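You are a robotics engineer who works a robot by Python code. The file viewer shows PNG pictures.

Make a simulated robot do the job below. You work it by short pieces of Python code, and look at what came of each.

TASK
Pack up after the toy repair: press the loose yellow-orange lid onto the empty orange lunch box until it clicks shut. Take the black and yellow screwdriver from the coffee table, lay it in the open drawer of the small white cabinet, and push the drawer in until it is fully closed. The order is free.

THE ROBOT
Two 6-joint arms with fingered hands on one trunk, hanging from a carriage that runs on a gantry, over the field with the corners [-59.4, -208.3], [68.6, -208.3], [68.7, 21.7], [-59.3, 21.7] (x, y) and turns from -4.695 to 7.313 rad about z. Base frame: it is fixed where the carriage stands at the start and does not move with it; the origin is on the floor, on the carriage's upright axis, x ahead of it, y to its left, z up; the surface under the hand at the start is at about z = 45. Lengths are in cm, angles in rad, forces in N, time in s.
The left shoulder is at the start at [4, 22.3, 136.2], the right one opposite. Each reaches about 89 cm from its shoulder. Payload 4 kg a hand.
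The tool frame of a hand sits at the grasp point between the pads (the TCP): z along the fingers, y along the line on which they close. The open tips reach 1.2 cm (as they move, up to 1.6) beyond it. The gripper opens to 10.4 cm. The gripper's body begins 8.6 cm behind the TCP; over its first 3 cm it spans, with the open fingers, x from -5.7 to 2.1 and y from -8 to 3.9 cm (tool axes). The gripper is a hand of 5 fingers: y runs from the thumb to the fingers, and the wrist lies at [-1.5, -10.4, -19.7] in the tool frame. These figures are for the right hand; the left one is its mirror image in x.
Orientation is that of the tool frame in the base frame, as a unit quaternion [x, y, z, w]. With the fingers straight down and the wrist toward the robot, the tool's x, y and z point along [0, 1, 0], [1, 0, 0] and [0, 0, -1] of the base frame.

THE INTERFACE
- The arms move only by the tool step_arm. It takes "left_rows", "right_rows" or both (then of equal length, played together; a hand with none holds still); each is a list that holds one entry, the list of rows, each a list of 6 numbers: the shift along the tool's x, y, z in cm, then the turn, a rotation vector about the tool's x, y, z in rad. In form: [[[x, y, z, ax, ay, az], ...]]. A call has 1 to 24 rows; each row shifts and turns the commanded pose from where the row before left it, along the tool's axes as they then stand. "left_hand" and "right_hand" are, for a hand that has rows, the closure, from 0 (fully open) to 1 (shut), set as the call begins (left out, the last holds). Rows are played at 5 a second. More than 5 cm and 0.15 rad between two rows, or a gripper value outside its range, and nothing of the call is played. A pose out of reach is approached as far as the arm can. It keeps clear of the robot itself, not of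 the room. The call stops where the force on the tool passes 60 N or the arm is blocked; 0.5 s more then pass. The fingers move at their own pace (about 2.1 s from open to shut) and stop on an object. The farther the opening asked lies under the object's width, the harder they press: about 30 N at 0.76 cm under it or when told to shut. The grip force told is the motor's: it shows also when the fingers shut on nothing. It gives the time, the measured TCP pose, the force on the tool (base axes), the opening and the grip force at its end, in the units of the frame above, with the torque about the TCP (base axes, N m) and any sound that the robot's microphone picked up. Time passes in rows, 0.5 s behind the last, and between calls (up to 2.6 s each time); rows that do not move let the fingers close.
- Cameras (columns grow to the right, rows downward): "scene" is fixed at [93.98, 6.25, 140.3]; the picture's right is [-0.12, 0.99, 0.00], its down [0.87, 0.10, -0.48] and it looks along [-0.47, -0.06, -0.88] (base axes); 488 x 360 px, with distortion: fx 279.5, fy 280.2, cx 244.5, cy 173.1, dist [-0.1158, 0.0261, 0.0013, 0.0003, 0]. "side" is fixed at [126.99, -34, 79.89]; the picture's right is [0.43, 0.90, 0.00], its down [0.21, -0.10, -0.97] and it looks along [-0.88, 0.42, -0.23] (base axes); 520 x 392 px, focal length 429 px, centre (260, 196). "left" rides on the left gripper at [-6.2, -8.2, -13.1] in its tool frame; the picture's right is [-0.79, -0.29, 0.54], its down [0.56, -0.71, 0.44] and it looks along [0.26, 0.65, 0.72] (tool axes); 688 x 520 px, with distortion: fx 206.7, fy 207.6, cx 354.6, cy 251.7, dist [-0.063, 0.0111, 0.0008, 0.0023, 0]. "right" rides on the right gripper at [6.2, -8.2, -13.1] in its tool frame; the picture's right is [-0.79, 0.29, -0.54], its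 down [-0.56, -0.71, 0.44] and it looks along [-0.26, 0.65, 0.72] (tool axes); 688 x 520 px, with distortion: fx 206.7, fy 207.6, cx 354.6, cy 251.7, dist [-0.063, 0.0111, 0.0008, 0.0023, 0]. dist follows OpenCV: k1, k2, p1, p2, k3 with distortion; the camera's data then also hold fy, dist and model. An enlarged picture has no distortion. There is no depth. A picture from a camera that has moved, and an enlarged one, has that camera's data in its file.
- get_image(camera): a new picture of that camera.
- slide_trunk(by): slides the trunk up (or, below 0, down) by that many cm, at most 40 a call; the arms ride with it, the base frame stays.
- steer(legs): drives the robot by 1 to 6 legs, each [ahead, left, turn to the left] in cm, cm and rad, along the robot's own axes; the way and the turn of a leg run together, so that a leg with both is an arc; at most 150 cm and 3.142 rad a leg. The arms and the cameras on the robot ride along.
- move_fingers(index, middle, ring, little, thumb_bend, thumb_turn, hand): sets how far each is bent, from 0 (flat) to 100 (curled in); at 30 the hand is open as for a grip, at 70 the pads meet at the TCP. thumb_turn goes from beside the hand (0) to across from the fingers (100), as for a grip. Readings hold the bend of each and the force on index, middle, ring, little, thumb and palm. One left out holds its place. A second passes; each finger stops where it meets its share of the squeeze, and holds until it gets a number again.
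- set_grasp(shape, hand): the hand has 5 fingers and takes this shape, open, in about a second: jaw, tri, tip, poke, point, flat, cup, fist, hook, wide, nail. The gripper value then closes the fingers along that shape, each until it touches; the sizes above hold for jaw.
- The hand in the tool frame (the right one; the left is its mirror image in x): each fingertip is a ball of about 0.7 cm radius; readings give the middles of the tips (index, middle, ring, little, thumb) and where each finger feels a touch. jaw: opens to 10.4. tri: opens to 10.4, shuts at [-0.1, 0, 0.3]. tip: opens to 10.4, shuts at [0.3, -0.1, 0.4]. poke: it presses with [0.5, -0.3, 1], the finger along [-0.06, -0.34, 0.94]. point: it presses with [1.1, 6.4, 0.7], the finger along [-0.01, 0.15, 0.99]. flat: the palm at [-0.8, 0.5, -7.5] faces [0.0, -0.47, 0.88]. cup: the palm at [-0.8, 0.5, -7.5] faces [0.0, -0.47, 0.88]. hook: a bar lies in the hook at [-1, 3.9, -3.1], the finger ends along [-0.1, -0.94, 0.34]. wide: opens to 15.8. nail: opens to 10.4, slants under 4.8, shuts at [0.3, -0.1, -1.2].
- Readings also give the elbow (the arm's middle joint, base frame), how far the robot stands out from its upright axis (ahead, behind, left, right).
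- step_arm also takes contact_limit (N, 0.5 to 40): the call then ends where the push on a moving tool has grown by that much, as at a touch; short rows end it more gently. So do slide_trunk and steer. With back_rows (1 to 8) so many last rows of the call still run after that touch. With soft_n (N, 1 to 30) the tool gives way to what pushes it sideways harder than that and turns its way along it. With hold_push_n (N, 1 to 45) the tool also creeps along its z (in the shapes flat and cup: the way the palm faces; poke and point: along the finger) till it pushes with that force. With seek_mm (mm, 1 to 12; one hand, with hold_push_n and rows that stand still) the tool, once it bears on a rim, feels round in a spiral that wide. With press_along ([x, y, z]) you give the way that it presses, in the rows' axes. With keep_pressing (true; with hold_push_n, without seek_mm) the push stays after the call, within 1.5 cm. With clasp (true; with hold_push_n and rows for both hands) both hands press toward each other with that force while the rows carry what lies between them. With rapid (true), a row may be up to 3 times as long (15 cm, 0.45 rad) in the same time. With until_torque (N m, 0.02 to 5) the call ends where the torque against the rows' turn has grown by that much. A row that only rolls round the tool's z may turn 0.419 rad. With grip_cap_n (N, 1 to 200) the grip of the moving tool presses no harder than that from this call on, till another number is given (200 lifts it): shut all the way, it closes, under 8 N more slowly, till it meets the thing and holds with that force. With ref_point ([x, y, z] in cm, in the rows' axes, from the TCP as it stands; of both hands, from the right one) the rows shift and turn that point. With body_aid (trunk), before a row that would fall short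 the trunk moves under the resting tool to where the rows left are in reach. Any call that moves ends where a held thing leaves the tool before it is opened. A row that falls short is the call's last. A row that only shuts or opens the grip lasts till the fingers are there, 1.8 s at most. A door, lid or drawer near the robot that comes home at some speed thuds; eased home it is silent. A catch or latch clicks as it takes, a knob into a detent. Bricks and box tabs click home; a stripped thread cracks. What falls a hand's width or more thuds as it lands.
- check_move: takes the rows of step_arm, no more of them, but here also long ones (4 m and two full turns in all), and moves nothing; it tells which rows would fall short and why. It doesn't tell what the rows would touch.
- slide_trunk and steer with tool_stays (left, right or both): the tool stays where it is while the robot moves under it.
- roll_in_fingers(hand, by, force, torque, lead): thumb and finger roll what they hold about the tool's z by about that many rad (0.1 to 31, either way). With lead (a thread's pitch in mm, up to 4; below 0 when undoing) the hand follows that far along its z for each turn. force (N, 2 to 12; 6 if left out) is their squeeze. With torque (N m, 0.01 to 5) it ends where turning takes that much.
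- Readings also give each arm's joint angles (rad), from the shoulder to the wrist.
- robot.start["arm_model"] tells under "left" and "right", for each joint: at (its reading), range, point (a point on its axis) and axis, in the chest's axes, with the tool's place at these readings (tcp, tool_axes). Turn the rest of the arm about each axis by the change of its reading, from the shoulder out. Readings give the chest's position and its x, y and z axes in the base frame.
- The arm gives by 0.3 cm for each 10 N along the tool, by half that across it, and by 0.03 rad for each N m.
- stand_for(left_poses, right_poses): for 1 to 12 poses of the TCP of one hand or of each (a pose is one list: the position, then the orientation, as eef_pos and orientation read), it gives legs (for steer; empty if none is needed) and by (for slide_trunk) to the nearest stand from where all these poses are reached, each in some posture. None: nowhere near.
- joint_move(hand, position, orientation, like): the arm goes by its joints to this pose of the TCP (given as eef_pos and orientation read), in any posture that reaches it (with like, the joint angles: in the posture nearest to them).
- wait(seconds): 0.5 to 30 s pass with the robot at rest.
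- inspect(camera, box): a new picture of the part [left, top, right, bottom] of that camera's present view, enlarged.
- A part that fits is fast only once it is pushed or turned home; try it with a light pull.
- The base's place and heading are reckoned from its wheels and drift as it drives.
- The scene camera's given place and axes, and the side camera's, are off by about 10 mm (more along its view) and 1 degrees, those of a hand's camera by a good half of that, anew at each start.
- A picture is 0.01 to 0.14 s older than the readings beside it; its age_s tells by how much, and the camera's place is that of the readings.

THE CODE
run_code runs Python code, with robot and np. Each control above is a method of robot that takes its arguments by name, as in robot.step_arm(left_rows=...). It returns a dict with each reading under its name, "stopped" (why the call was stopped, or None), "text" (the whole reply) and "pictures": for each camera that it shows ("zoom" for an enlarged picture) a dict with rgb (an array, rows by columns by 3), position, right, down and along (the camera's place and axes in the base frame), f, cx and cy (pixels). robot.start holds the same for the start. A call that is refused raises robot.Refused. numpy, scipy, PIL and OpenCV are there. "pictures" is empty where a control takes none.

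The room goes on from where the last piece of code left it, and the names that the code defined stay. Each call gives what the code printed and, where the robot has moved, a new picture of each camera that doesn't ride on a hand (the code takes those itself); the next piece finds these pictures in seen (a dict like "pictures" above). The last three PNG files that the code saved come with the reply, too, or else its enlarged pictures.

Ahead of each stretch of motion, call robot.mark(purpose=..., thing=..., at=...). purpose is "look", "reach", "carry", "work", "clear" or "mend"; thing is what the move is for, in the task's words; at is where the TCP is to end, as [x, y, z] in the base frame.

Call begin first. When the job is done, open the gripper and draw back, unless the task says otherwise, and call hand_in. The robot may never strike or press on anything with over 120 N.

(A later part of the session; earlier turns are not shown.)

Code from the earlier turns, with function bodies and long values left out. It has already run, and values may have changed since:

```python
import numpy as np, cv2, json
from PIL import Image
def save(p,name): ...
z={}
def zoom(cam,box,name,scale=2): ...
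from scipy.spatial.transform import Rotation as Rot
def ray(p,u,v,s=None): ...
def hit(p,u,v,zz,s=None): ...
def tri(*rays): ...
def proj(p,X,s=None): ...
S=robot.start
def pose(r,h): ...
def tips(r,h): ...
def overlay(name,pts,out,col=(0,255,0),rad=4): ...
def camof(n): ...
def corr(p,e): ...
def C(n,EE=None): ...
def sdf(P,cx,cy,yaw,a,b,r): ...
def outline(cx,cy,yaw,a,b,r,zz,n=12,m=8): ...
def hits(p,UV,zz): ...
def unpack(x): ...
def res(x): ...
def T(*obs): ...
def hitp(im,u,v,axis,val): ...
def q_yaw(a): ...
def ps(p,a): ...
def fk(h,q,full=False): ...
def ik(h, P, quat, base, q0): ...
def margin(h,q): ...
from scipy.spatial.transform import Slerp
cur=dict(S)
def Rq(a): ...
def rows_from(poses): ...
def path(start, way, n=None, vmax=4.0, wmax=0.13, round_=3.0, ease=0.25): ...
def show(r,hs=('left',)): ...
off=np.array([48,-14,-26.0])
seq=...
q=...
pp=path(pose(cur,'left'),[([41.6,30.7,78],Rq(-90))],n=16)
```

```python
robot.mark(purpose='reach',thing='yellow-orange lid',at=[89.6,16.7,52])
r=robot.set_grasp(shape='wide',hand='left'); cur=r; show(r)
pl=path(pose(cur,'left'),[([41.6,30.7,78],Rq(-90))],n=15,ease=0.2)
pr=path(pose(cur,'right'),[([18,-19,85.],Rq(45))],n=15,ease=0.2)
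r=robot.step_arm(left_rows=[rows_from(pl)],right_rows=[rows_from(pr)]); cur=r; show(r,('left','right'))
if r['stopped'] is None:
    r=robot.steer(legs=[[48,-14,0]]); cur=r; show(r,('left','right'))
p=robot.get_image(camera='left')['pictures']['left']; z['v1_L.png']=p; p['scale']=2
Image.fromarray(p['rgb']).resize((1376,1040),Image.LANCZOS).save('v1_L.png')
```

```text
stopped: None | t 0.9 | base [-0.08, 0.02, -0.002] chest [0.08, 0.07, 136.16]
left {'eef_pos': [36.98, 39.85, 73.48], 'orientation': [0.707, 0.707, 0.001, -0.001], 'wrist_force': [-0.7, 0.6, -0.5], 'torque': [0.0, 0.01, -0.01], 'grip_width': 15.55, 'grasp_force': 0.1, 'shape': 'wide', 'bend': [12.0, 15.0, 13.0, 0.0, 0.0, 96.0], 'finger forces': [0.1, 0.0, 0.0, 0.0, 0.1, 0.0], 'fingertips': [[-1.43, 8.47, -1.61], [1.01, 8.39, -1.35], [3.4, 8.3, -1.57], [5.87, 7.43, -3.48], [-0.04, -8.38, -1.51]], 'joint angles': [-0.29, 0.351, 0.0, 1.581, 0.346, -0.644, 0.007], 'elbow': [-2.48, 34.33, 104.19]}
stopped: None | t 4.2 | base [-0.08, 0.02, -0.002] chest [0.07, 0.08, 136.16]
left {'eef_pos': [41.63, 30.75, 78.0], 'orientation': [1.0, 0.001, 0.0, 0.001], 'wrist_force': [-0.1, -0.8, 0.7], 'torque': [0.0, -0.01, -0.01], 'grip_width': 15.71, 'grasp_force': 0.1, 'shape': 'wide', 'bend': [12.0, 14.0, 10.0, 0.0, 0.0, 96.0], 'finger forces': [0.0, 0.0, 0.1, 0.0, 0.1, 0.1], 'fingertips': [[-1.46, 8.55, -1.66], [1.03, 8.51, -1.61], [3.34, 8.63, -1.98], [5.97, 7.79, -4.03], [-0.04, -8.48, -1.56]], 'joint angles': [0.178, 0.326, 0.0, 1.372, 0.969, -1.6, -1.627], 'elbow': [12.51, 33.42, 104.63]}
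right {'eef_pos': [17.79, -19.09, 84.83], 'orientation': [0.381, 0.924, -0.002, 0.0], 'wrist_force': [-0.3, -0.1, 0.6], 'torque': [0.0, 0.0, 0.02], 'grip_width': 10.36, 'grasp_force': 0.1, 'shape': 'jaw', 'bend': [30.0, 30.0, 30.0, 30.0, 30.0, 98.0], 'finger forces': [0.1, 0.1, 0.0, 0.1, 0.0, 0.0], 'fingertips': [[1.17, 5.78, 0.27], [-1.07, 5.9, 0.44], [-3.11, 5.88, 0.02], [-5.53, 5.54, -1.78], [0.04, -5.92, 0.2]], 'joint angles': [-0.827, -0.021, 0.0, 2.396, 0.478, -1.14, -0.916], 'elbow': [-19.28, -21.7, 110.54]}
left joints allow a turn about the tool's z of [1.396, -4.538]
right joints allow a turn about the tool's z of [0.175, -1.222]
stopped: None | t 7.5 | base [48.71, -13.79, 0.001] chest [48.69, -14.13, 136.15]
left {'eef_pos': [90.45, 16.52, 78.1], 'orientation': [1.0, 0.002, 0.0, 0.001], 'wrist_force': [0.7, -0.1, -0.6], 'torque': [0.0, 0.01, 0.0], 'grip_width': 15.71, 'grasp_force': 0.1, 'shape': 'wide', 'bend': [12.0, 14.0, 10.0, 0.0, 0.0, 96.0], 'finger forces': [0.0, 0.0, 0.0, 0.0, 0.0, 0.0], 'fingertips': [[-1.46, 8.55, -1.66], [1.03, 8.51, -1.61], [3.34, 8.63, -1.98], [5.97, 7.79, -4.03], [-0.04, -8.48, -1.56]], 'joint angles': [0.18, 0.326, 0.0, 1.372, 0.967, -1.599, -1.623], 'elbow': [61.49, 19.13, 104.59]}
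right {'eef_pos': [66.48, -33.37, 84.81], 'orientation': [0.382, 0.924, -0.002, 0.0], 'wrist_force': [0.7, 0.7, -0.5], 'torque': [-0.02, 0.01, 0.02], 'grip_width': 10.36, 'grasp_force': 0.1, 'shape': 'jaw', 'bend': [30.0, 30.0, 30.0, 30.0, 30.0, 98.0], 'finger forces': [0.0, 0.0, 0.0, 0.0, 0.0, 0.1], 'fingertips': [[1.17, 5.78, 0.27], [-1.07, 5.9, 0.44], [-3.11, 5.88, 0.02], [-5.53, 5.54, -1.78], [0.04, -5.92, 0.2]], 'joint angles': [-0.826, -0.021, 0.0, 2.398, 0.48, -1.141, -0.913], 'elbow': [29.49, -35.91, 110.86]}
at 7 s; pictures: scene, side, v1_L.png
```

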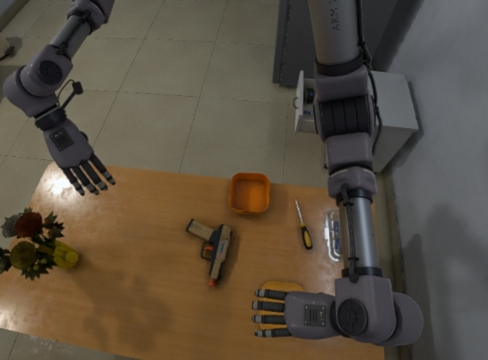

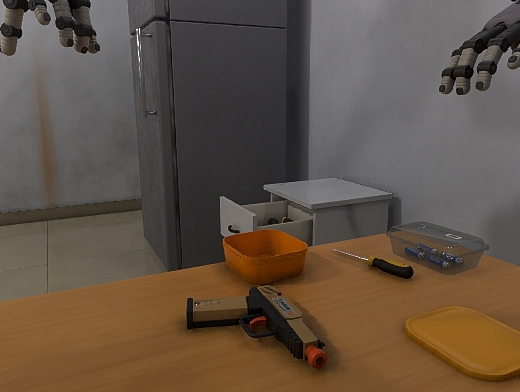

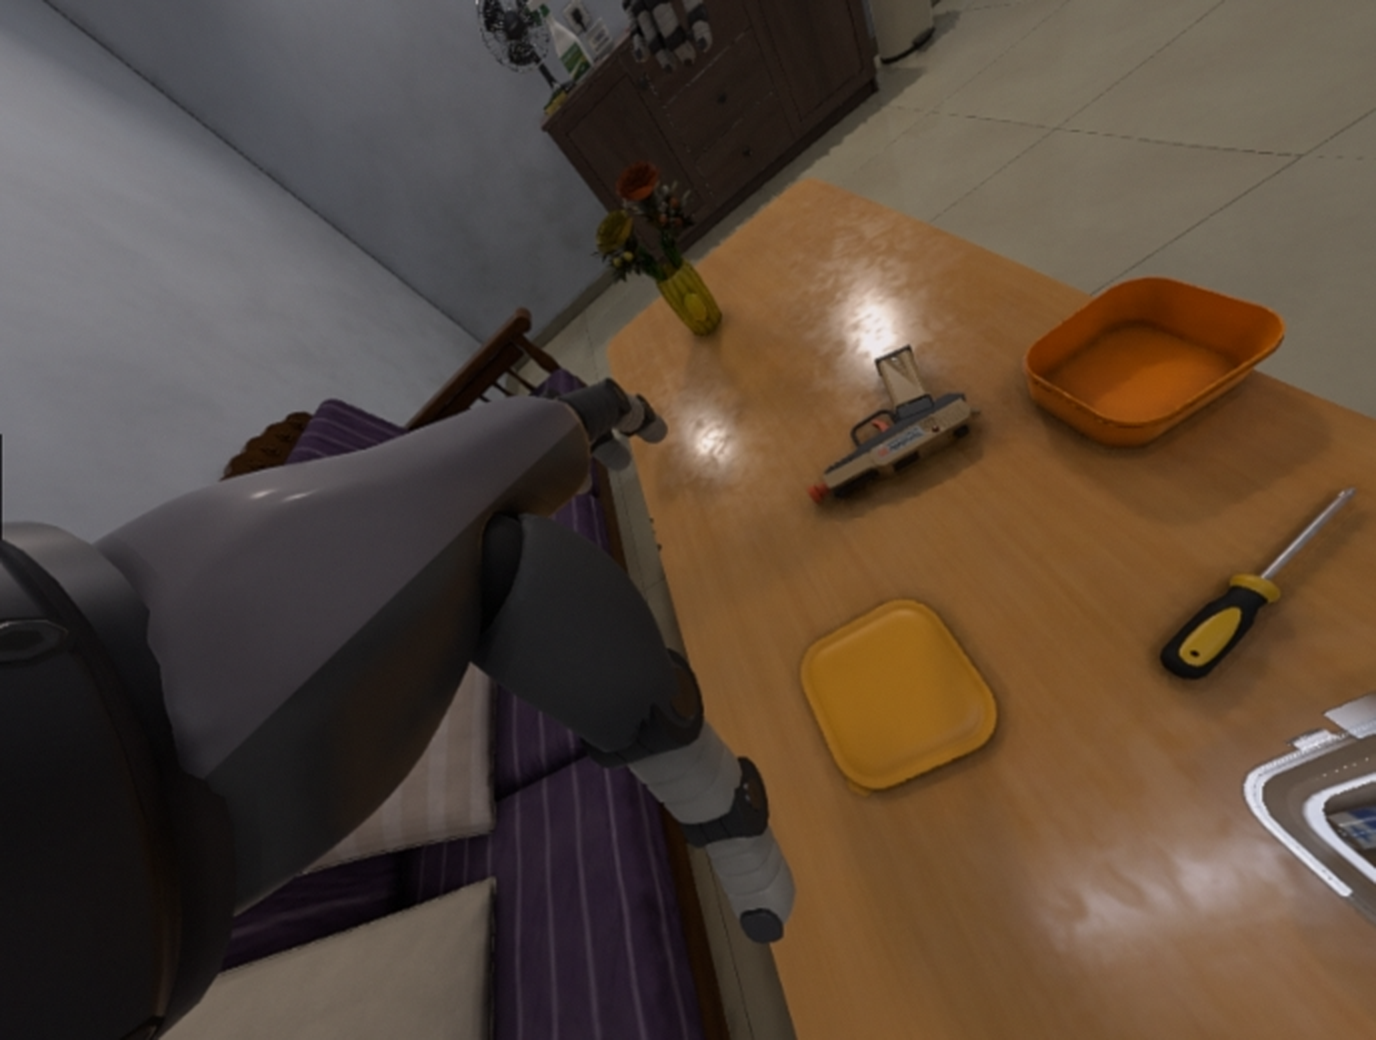

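```python
S1=cur
zoom('left',[390,290,510,405],'lid1_L.png')
zoom('left',[505,130,650,230],'box1_L.png')
zoom('left',[395,165,500,260],'gun1_L.png')
```

```text
lid1_L.png 4.19 times; it has an f, cx and cy of its own 865.2 -73.7 -160.1 (516, 688, 3)
box1_L.png 4.14 times; it has an f, cx and cy of its own 855.5 -640.0 578.8 (516, 688, 3)
gun1_L.png 5.25 times; it has an f, cx and cy of its own 1085.9 -158.0 471.5 (516, 688, 3)
at 7 s; pictures: lid1_L.png, box1_L.png, gun1_L.png
```

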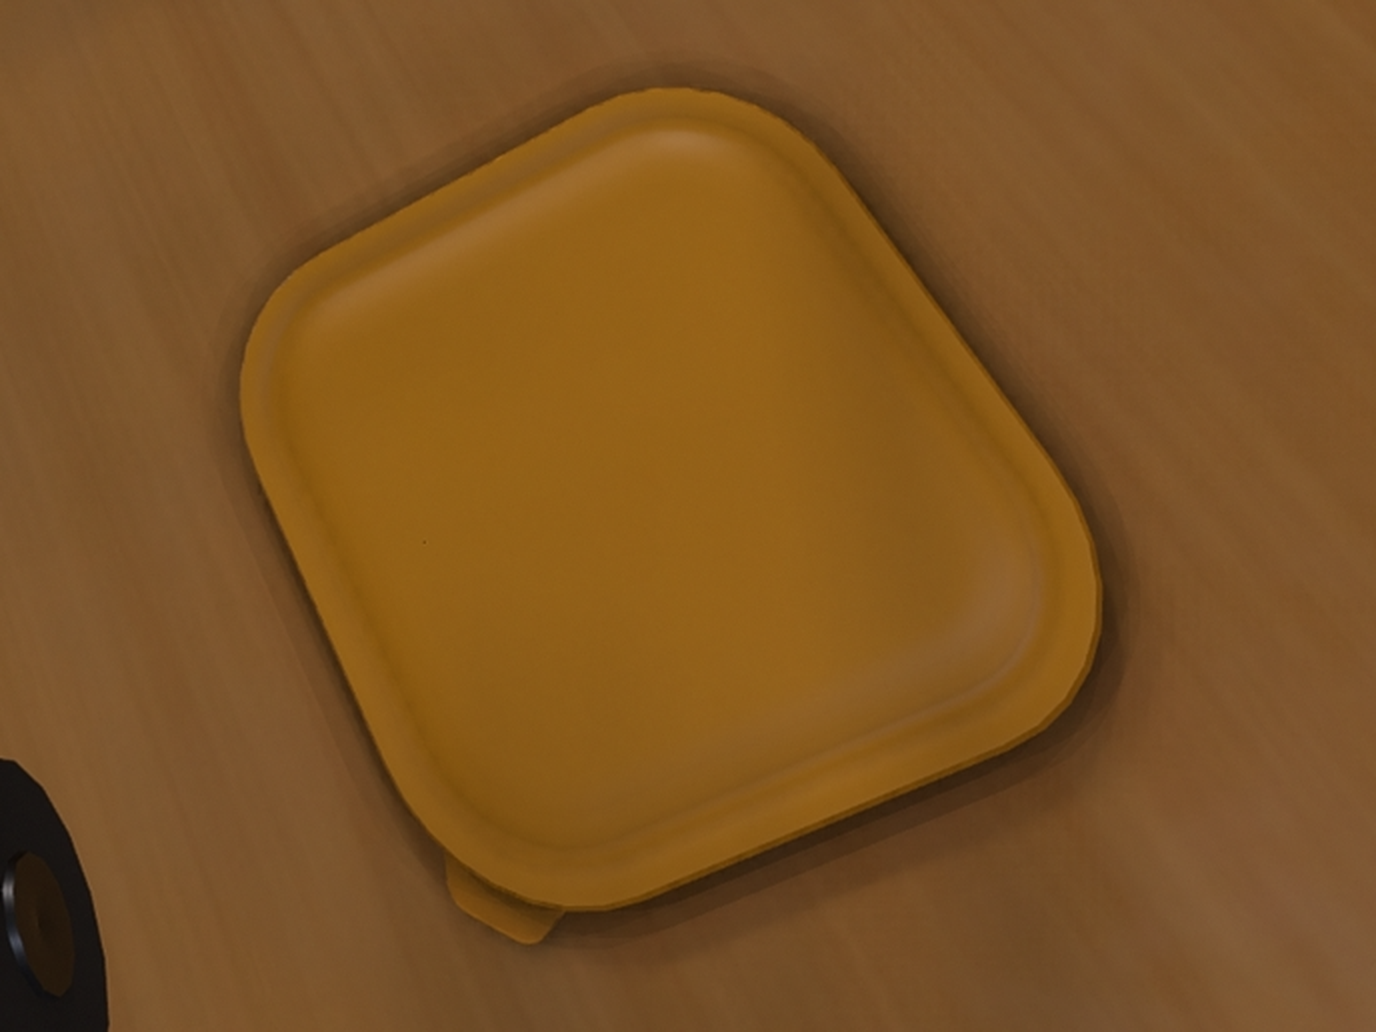

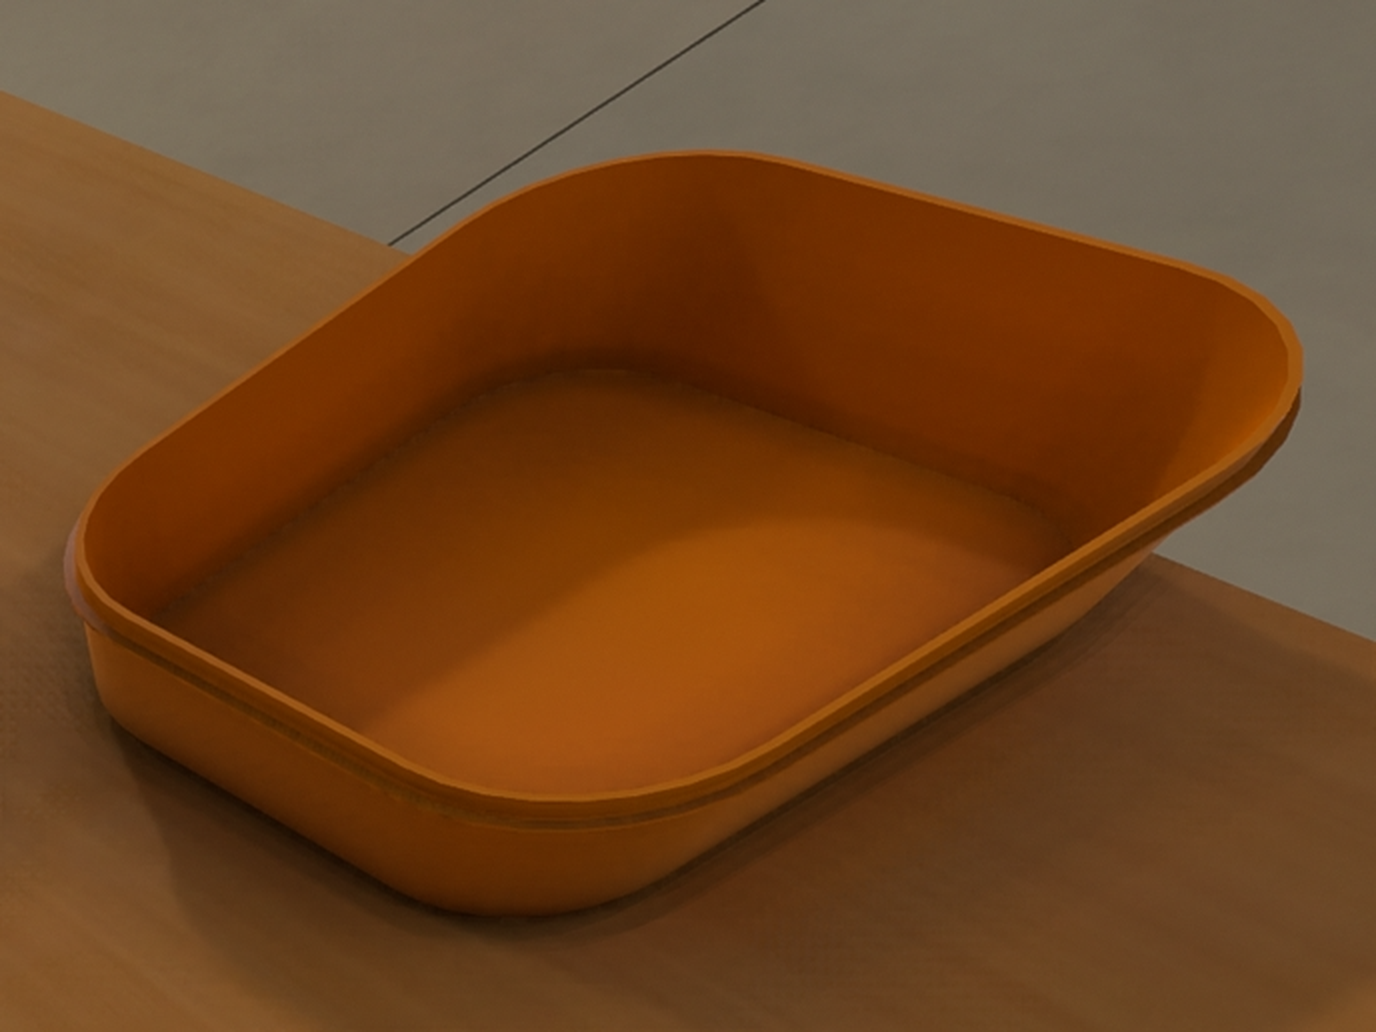

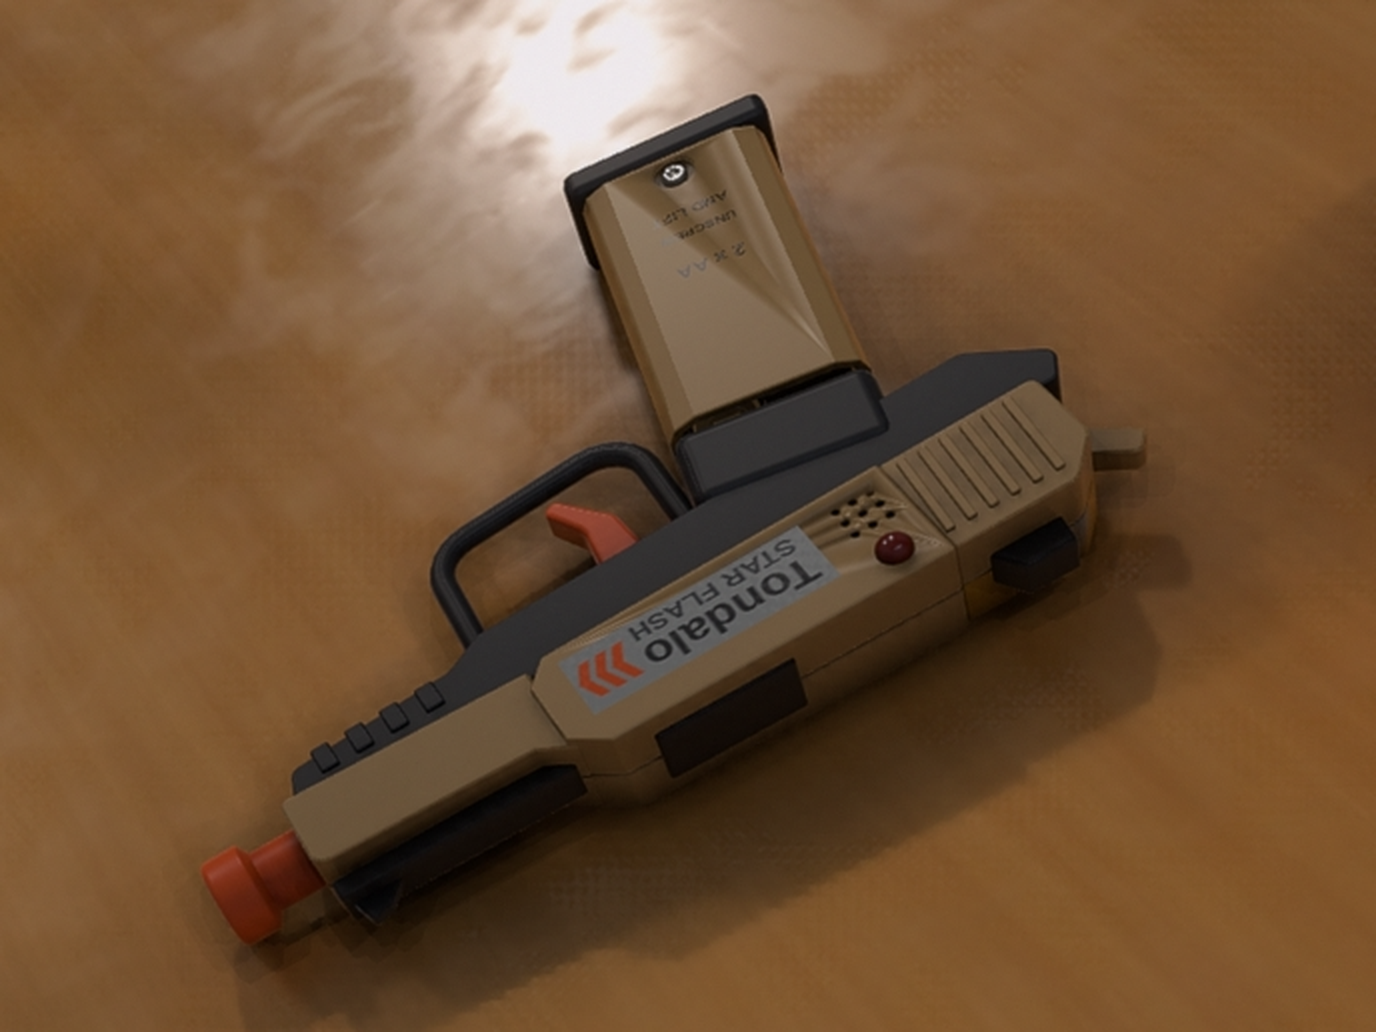

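```python
zoom('left',[570,235,688,345],'sd1_L.png')
zoom('scene',[240,275,320,345],'hL1_sc.png')
zoom('side',[430,35,520,105],'hL1_sd.png')
def ov(n,pts,out,col=(0,255,0),rad=4):
    p=C(n); im=np.array(Image.open(n).convert('RGB'))
    for u,v in proj(p,pts): cv2.circle(im,(int(round(u)),int(round(v))),rad,col,1)
    Image.fromarray(im).save(out)
ov('hL1_sc.png',tips(S1,'left'),'hL1_sc_o.png'); ov('hL1_sd.png',tips(S1,'left'),'hL1_sd_o.png')
Image.open('sd1_L.png').save('sd1_Lc.png')
print(proj(C('hL1_sc'),tips(S1,'left')),proj(C('hL1_sd'),tips(S1,'left')))
```

```text
sd1_L.png 4.34 times; it has an f, cx and cy of its own 896.2 -932.2 80.6 (516, 688, 3)
hL1_sc.png 4.66 times; it has an f, cx and cy of its own 1303.2 69.8 -480.6 (360, 488, 3)
hL1_sd.png 5.60 times; it has an f, cx and cy of its own 2401.2 -936.0 901.6 (392, 520, 3)
[[ 269.14  184.04]
 [ 259.64  310.99]
 [ 243.49  432.4 ]
 [ 275.31  589.48]
 [1067.65  362.02]] [[ 219.01  593.48]
 [ 427.77  593.78]
 [ 632.96  548.4 ]
 [ 986.79  303.8 ]
 [1370.62  610.56]]
at 7 s; pictures: hL1_sc_o.png, hL1_sd_o.png, sd1_Lc.png
```

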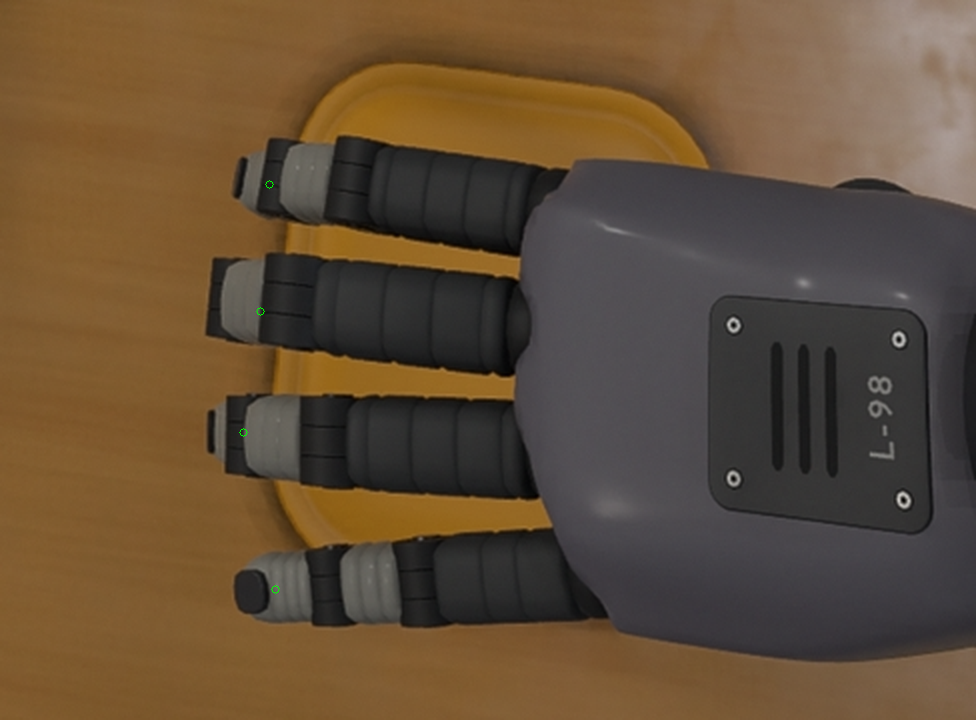

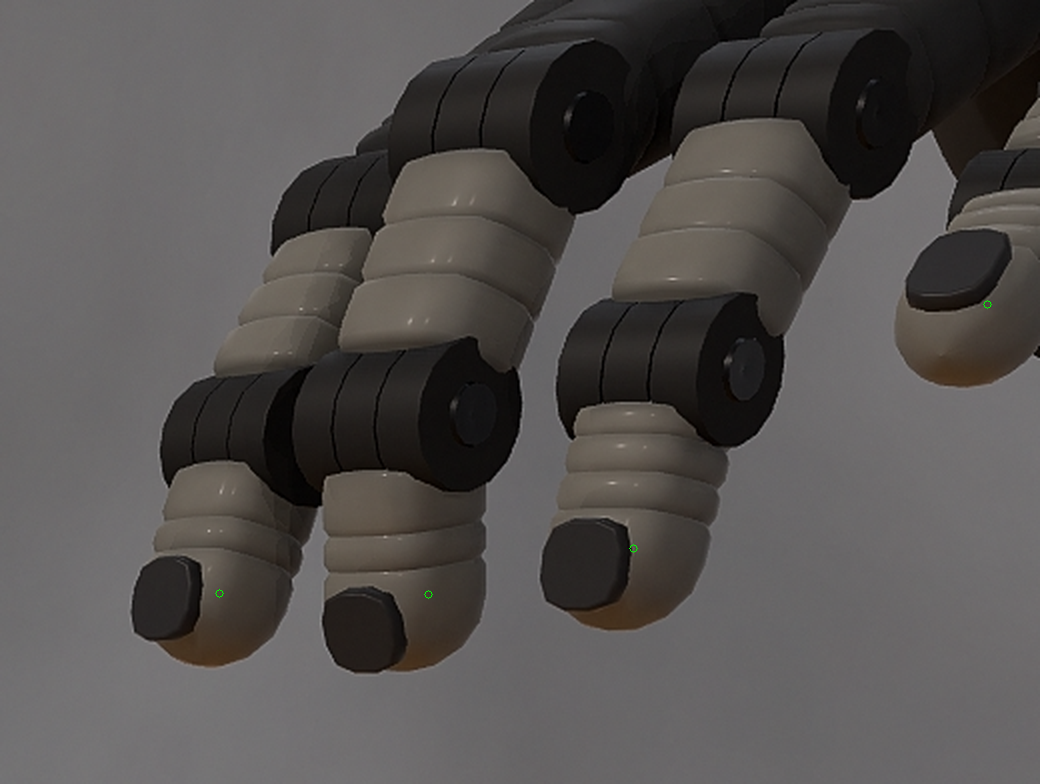

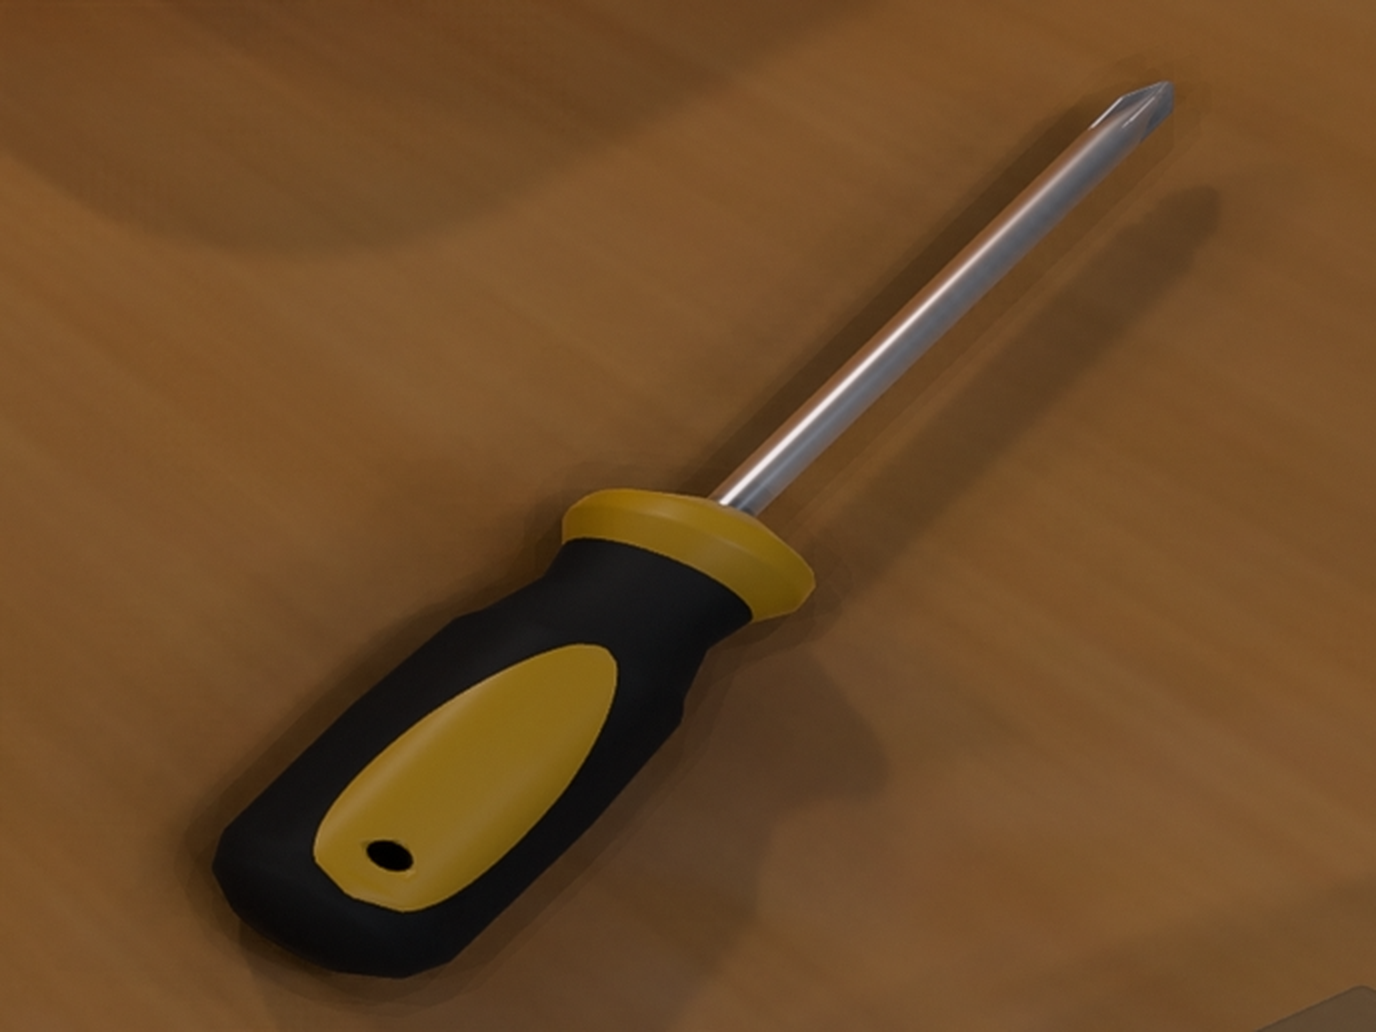

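```python
robot.mark(purpose='reach',thing='yellow-orange lid',at=[90.4,16.5,52])
r=robot.slide_trunk(by=-26); cur=r; S2=r; show(r,('left','right'))
p=robot.get_image(camera='left')['pictures']['left']; z['v2_L.png']=p; p['scale']=2
Image.fromarray(p['rgb']).resize((1376,1040),Image.LANCZOS).save('v2_L.png')
zoom('side',[370,220,520,385],'hL2_sd.png')
ov('hL2_sd.png',tips(S2,'left'),'hL2_sd_o.png')
```

```text
stopped: None | t 11.1 | base [48.75, -13.8, 0.001] chest [48.84, -14.3, 110.4]
left {'eef_pos': [90.37, 16.52, 52.16], 'orientation': [1.0, 0.002, 0.0, 0.001], 'wrist_force': [-0.2, 0.1, -0.8], 'torque': [0.01, -0.05, -0.02], 'grip_width': 15.71, 'grasp_force': 0.1, 'shape': 'wide', 'bend': [12.0, 14.0, 10.0, 0.0, 0.0, 96.0], 'finger forces': [0.0, 0.0, 0.0, 0.0, 0.1, 0.0], 'fingertips': [[-1.46, 8.55, -1.66], [1.03, 8.51, -1.61], [3.34, 8.63, -1.98], [5.97, 7.79, -4.03], [-0.04, -8.48, -1.56]], 'joint angles': [0.18, 0.325, 0.0, 1.368, 0.967, -1.599, -1.627], 'elbow': [61.49, 19.0, 78.95]}
right {'eef_pos': [66.52, -33.32, 58.98], 'orientation': [0.382, 0.924, -0.001, -0.001], 'wrist_force': [0.2, -0.1, 0.0], 'torque': [0.0, 0.0, 0.0], 'grip_width': 10.36, 'grasp_force': 0.0, 'shape': 'jaw', 'bend': [30.0, 30.0, 30.0, 30.0, 30.0, 98.0], 'finger forces': [0.1, 0.1, 0.1, 0.0, 0.1, 0.1], 'fingertips': [[1.17, 5.78, 0.27], [-1.07, 5.9, 0.44], [-3.11, 5.88, 0.02], [-5.53, 5.54, -1.78], [0.04, -5.92, 0.2]], 'joint angles': [-0.826, -0.019, 0.0, 2.393, 0.48, -1.138, -0.913], 'elbow': [29.47, -35.64, 84.93]}
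hL2_sd.png 2.38 times; it has an f, cx and cy of its own 1018.7 -97.7 -57.0 (392, 520, 3)
at 11 s; pictures: scene, side, v2_L.png, hL2_sd.png, hL2_sd_o.png
```

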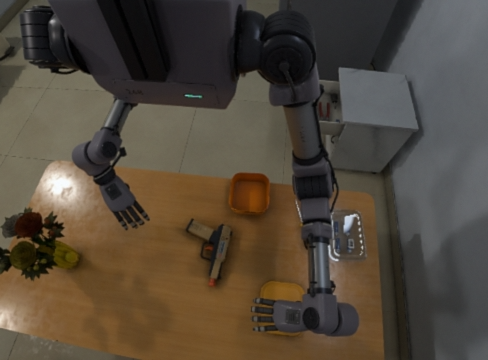

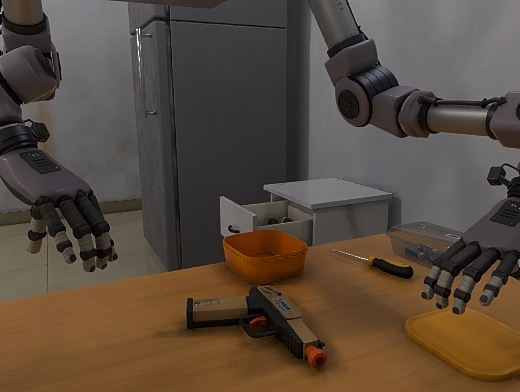

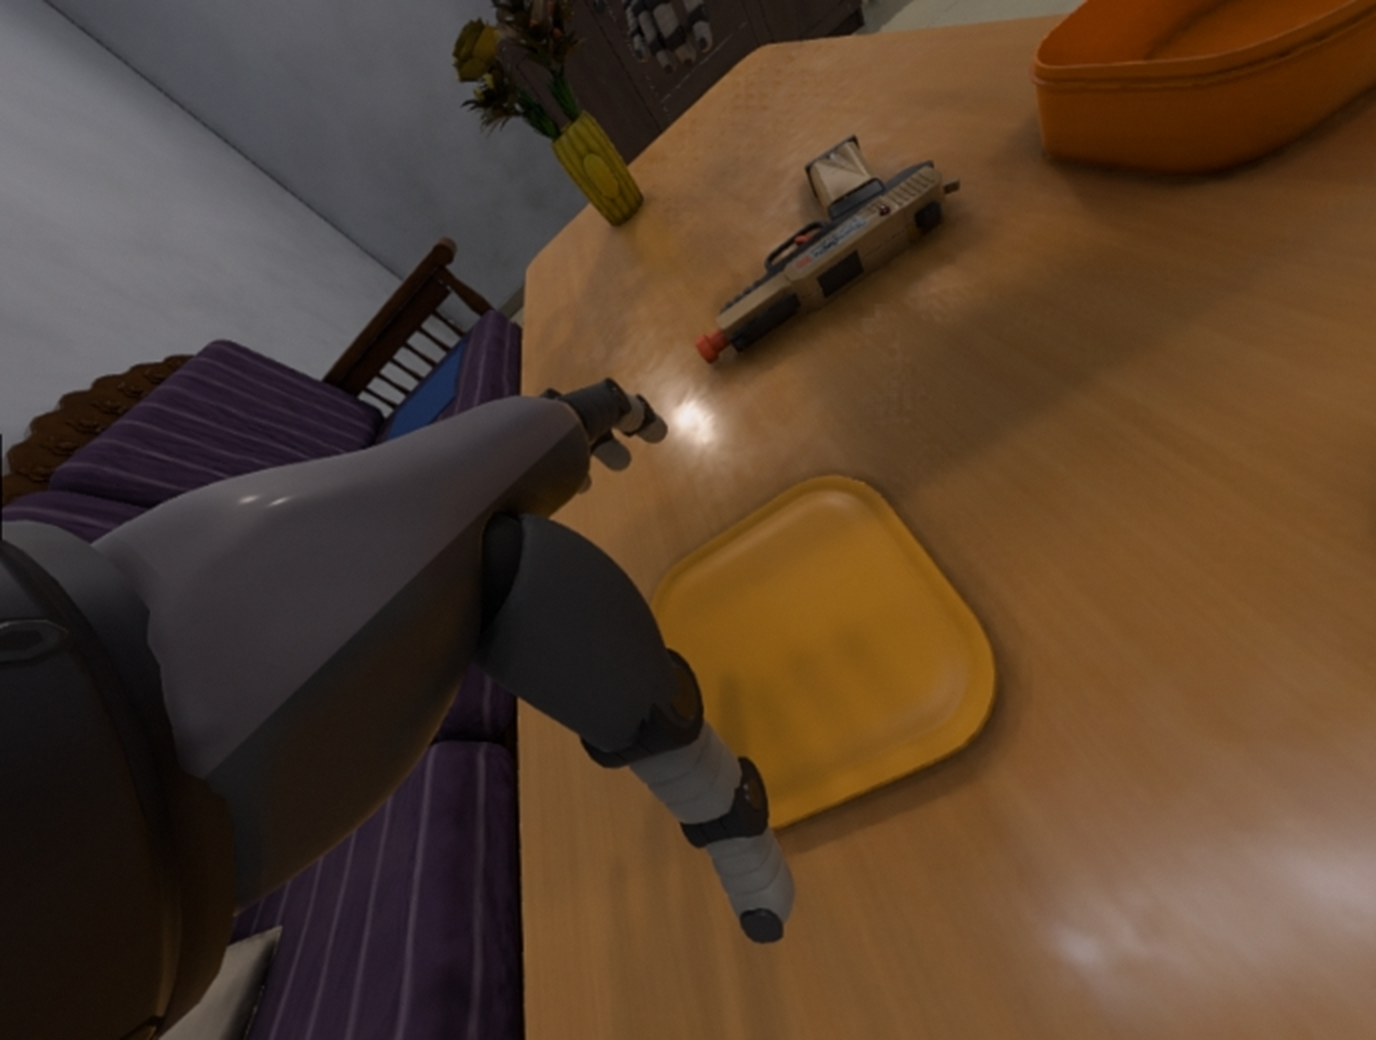

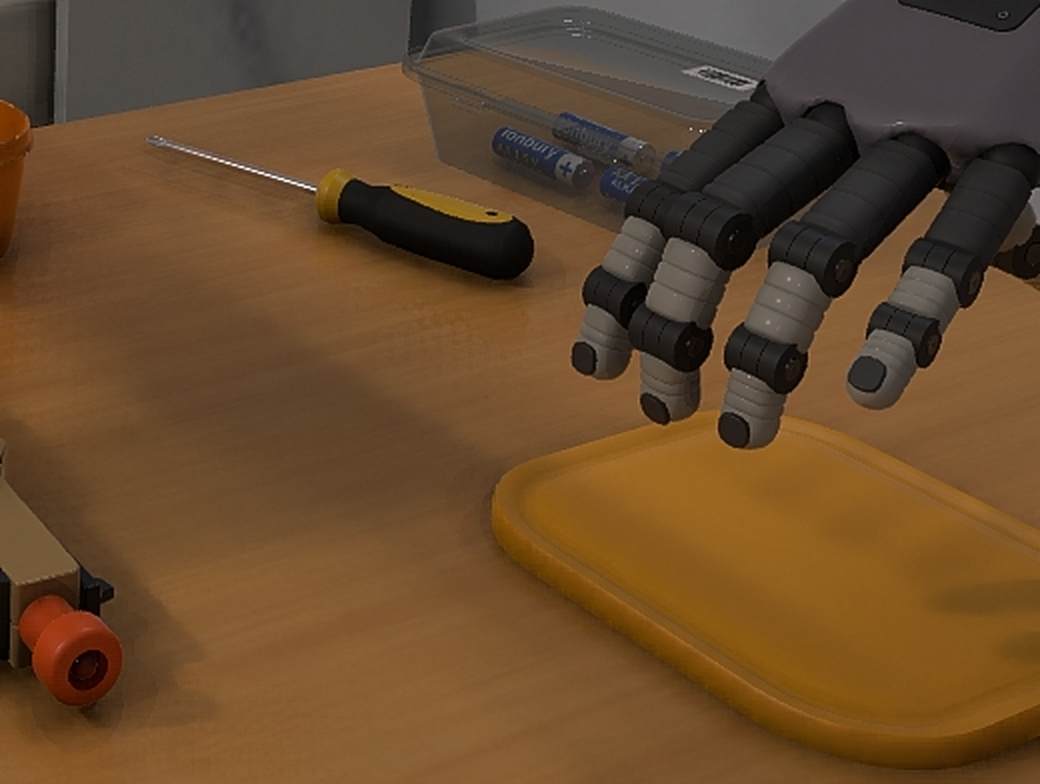

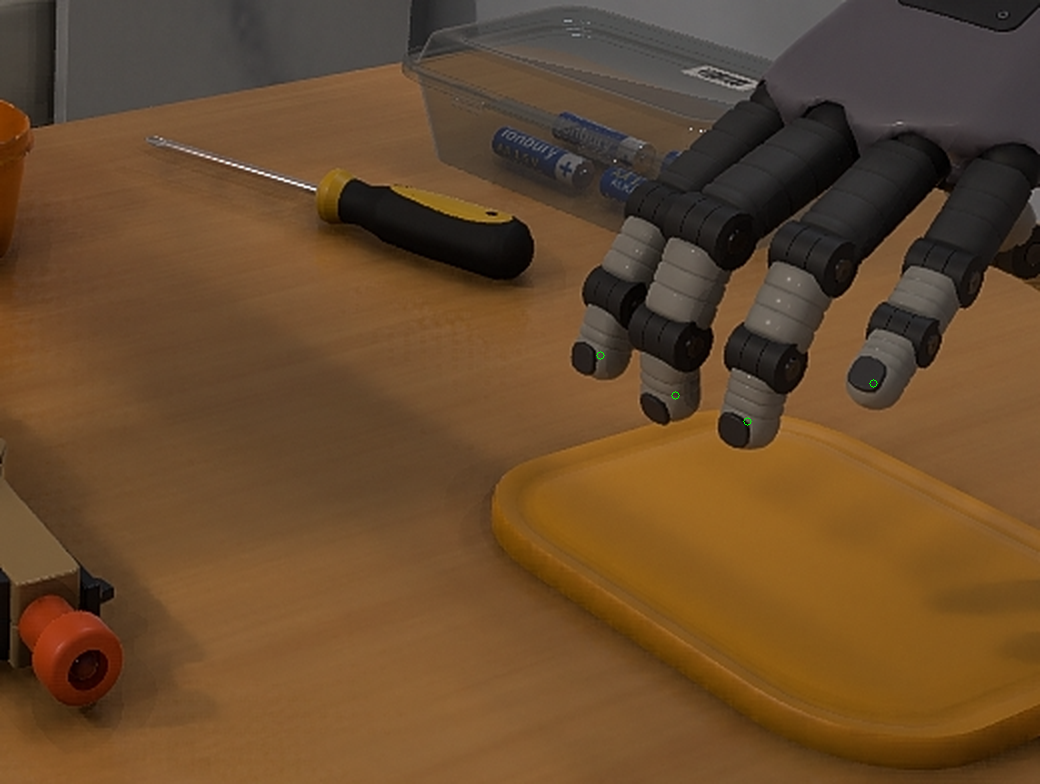

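```python
zoom('left',[315,228,510,425],'lid2_L.png')
zoom('left',[340,60,490,190],'gun2_L.png')
zoom('scene',[240,275,370,345],'hL2_sc.png')
ov('hL2_sc.png',tips(S2,'left'),'hL2_sc.png')
```

```text
lid2_L.png 2.48 times; it has an f, cx and cy of its own 512.4 191.2 60.4 (516, 688, 3)
gun2_L.png 3.61 times; it has an f, cx and cy of its own 746.0 112.1 739.0 (516, 688, 3)
hL2_sc.png 3.52 times; it has an f, cx and cy of its own 984.2 16.5 -323.4 (360, 488, 3)
at 11 s; pictures: lid2_L.png, gun2_L.png, hL2_sc.png
```

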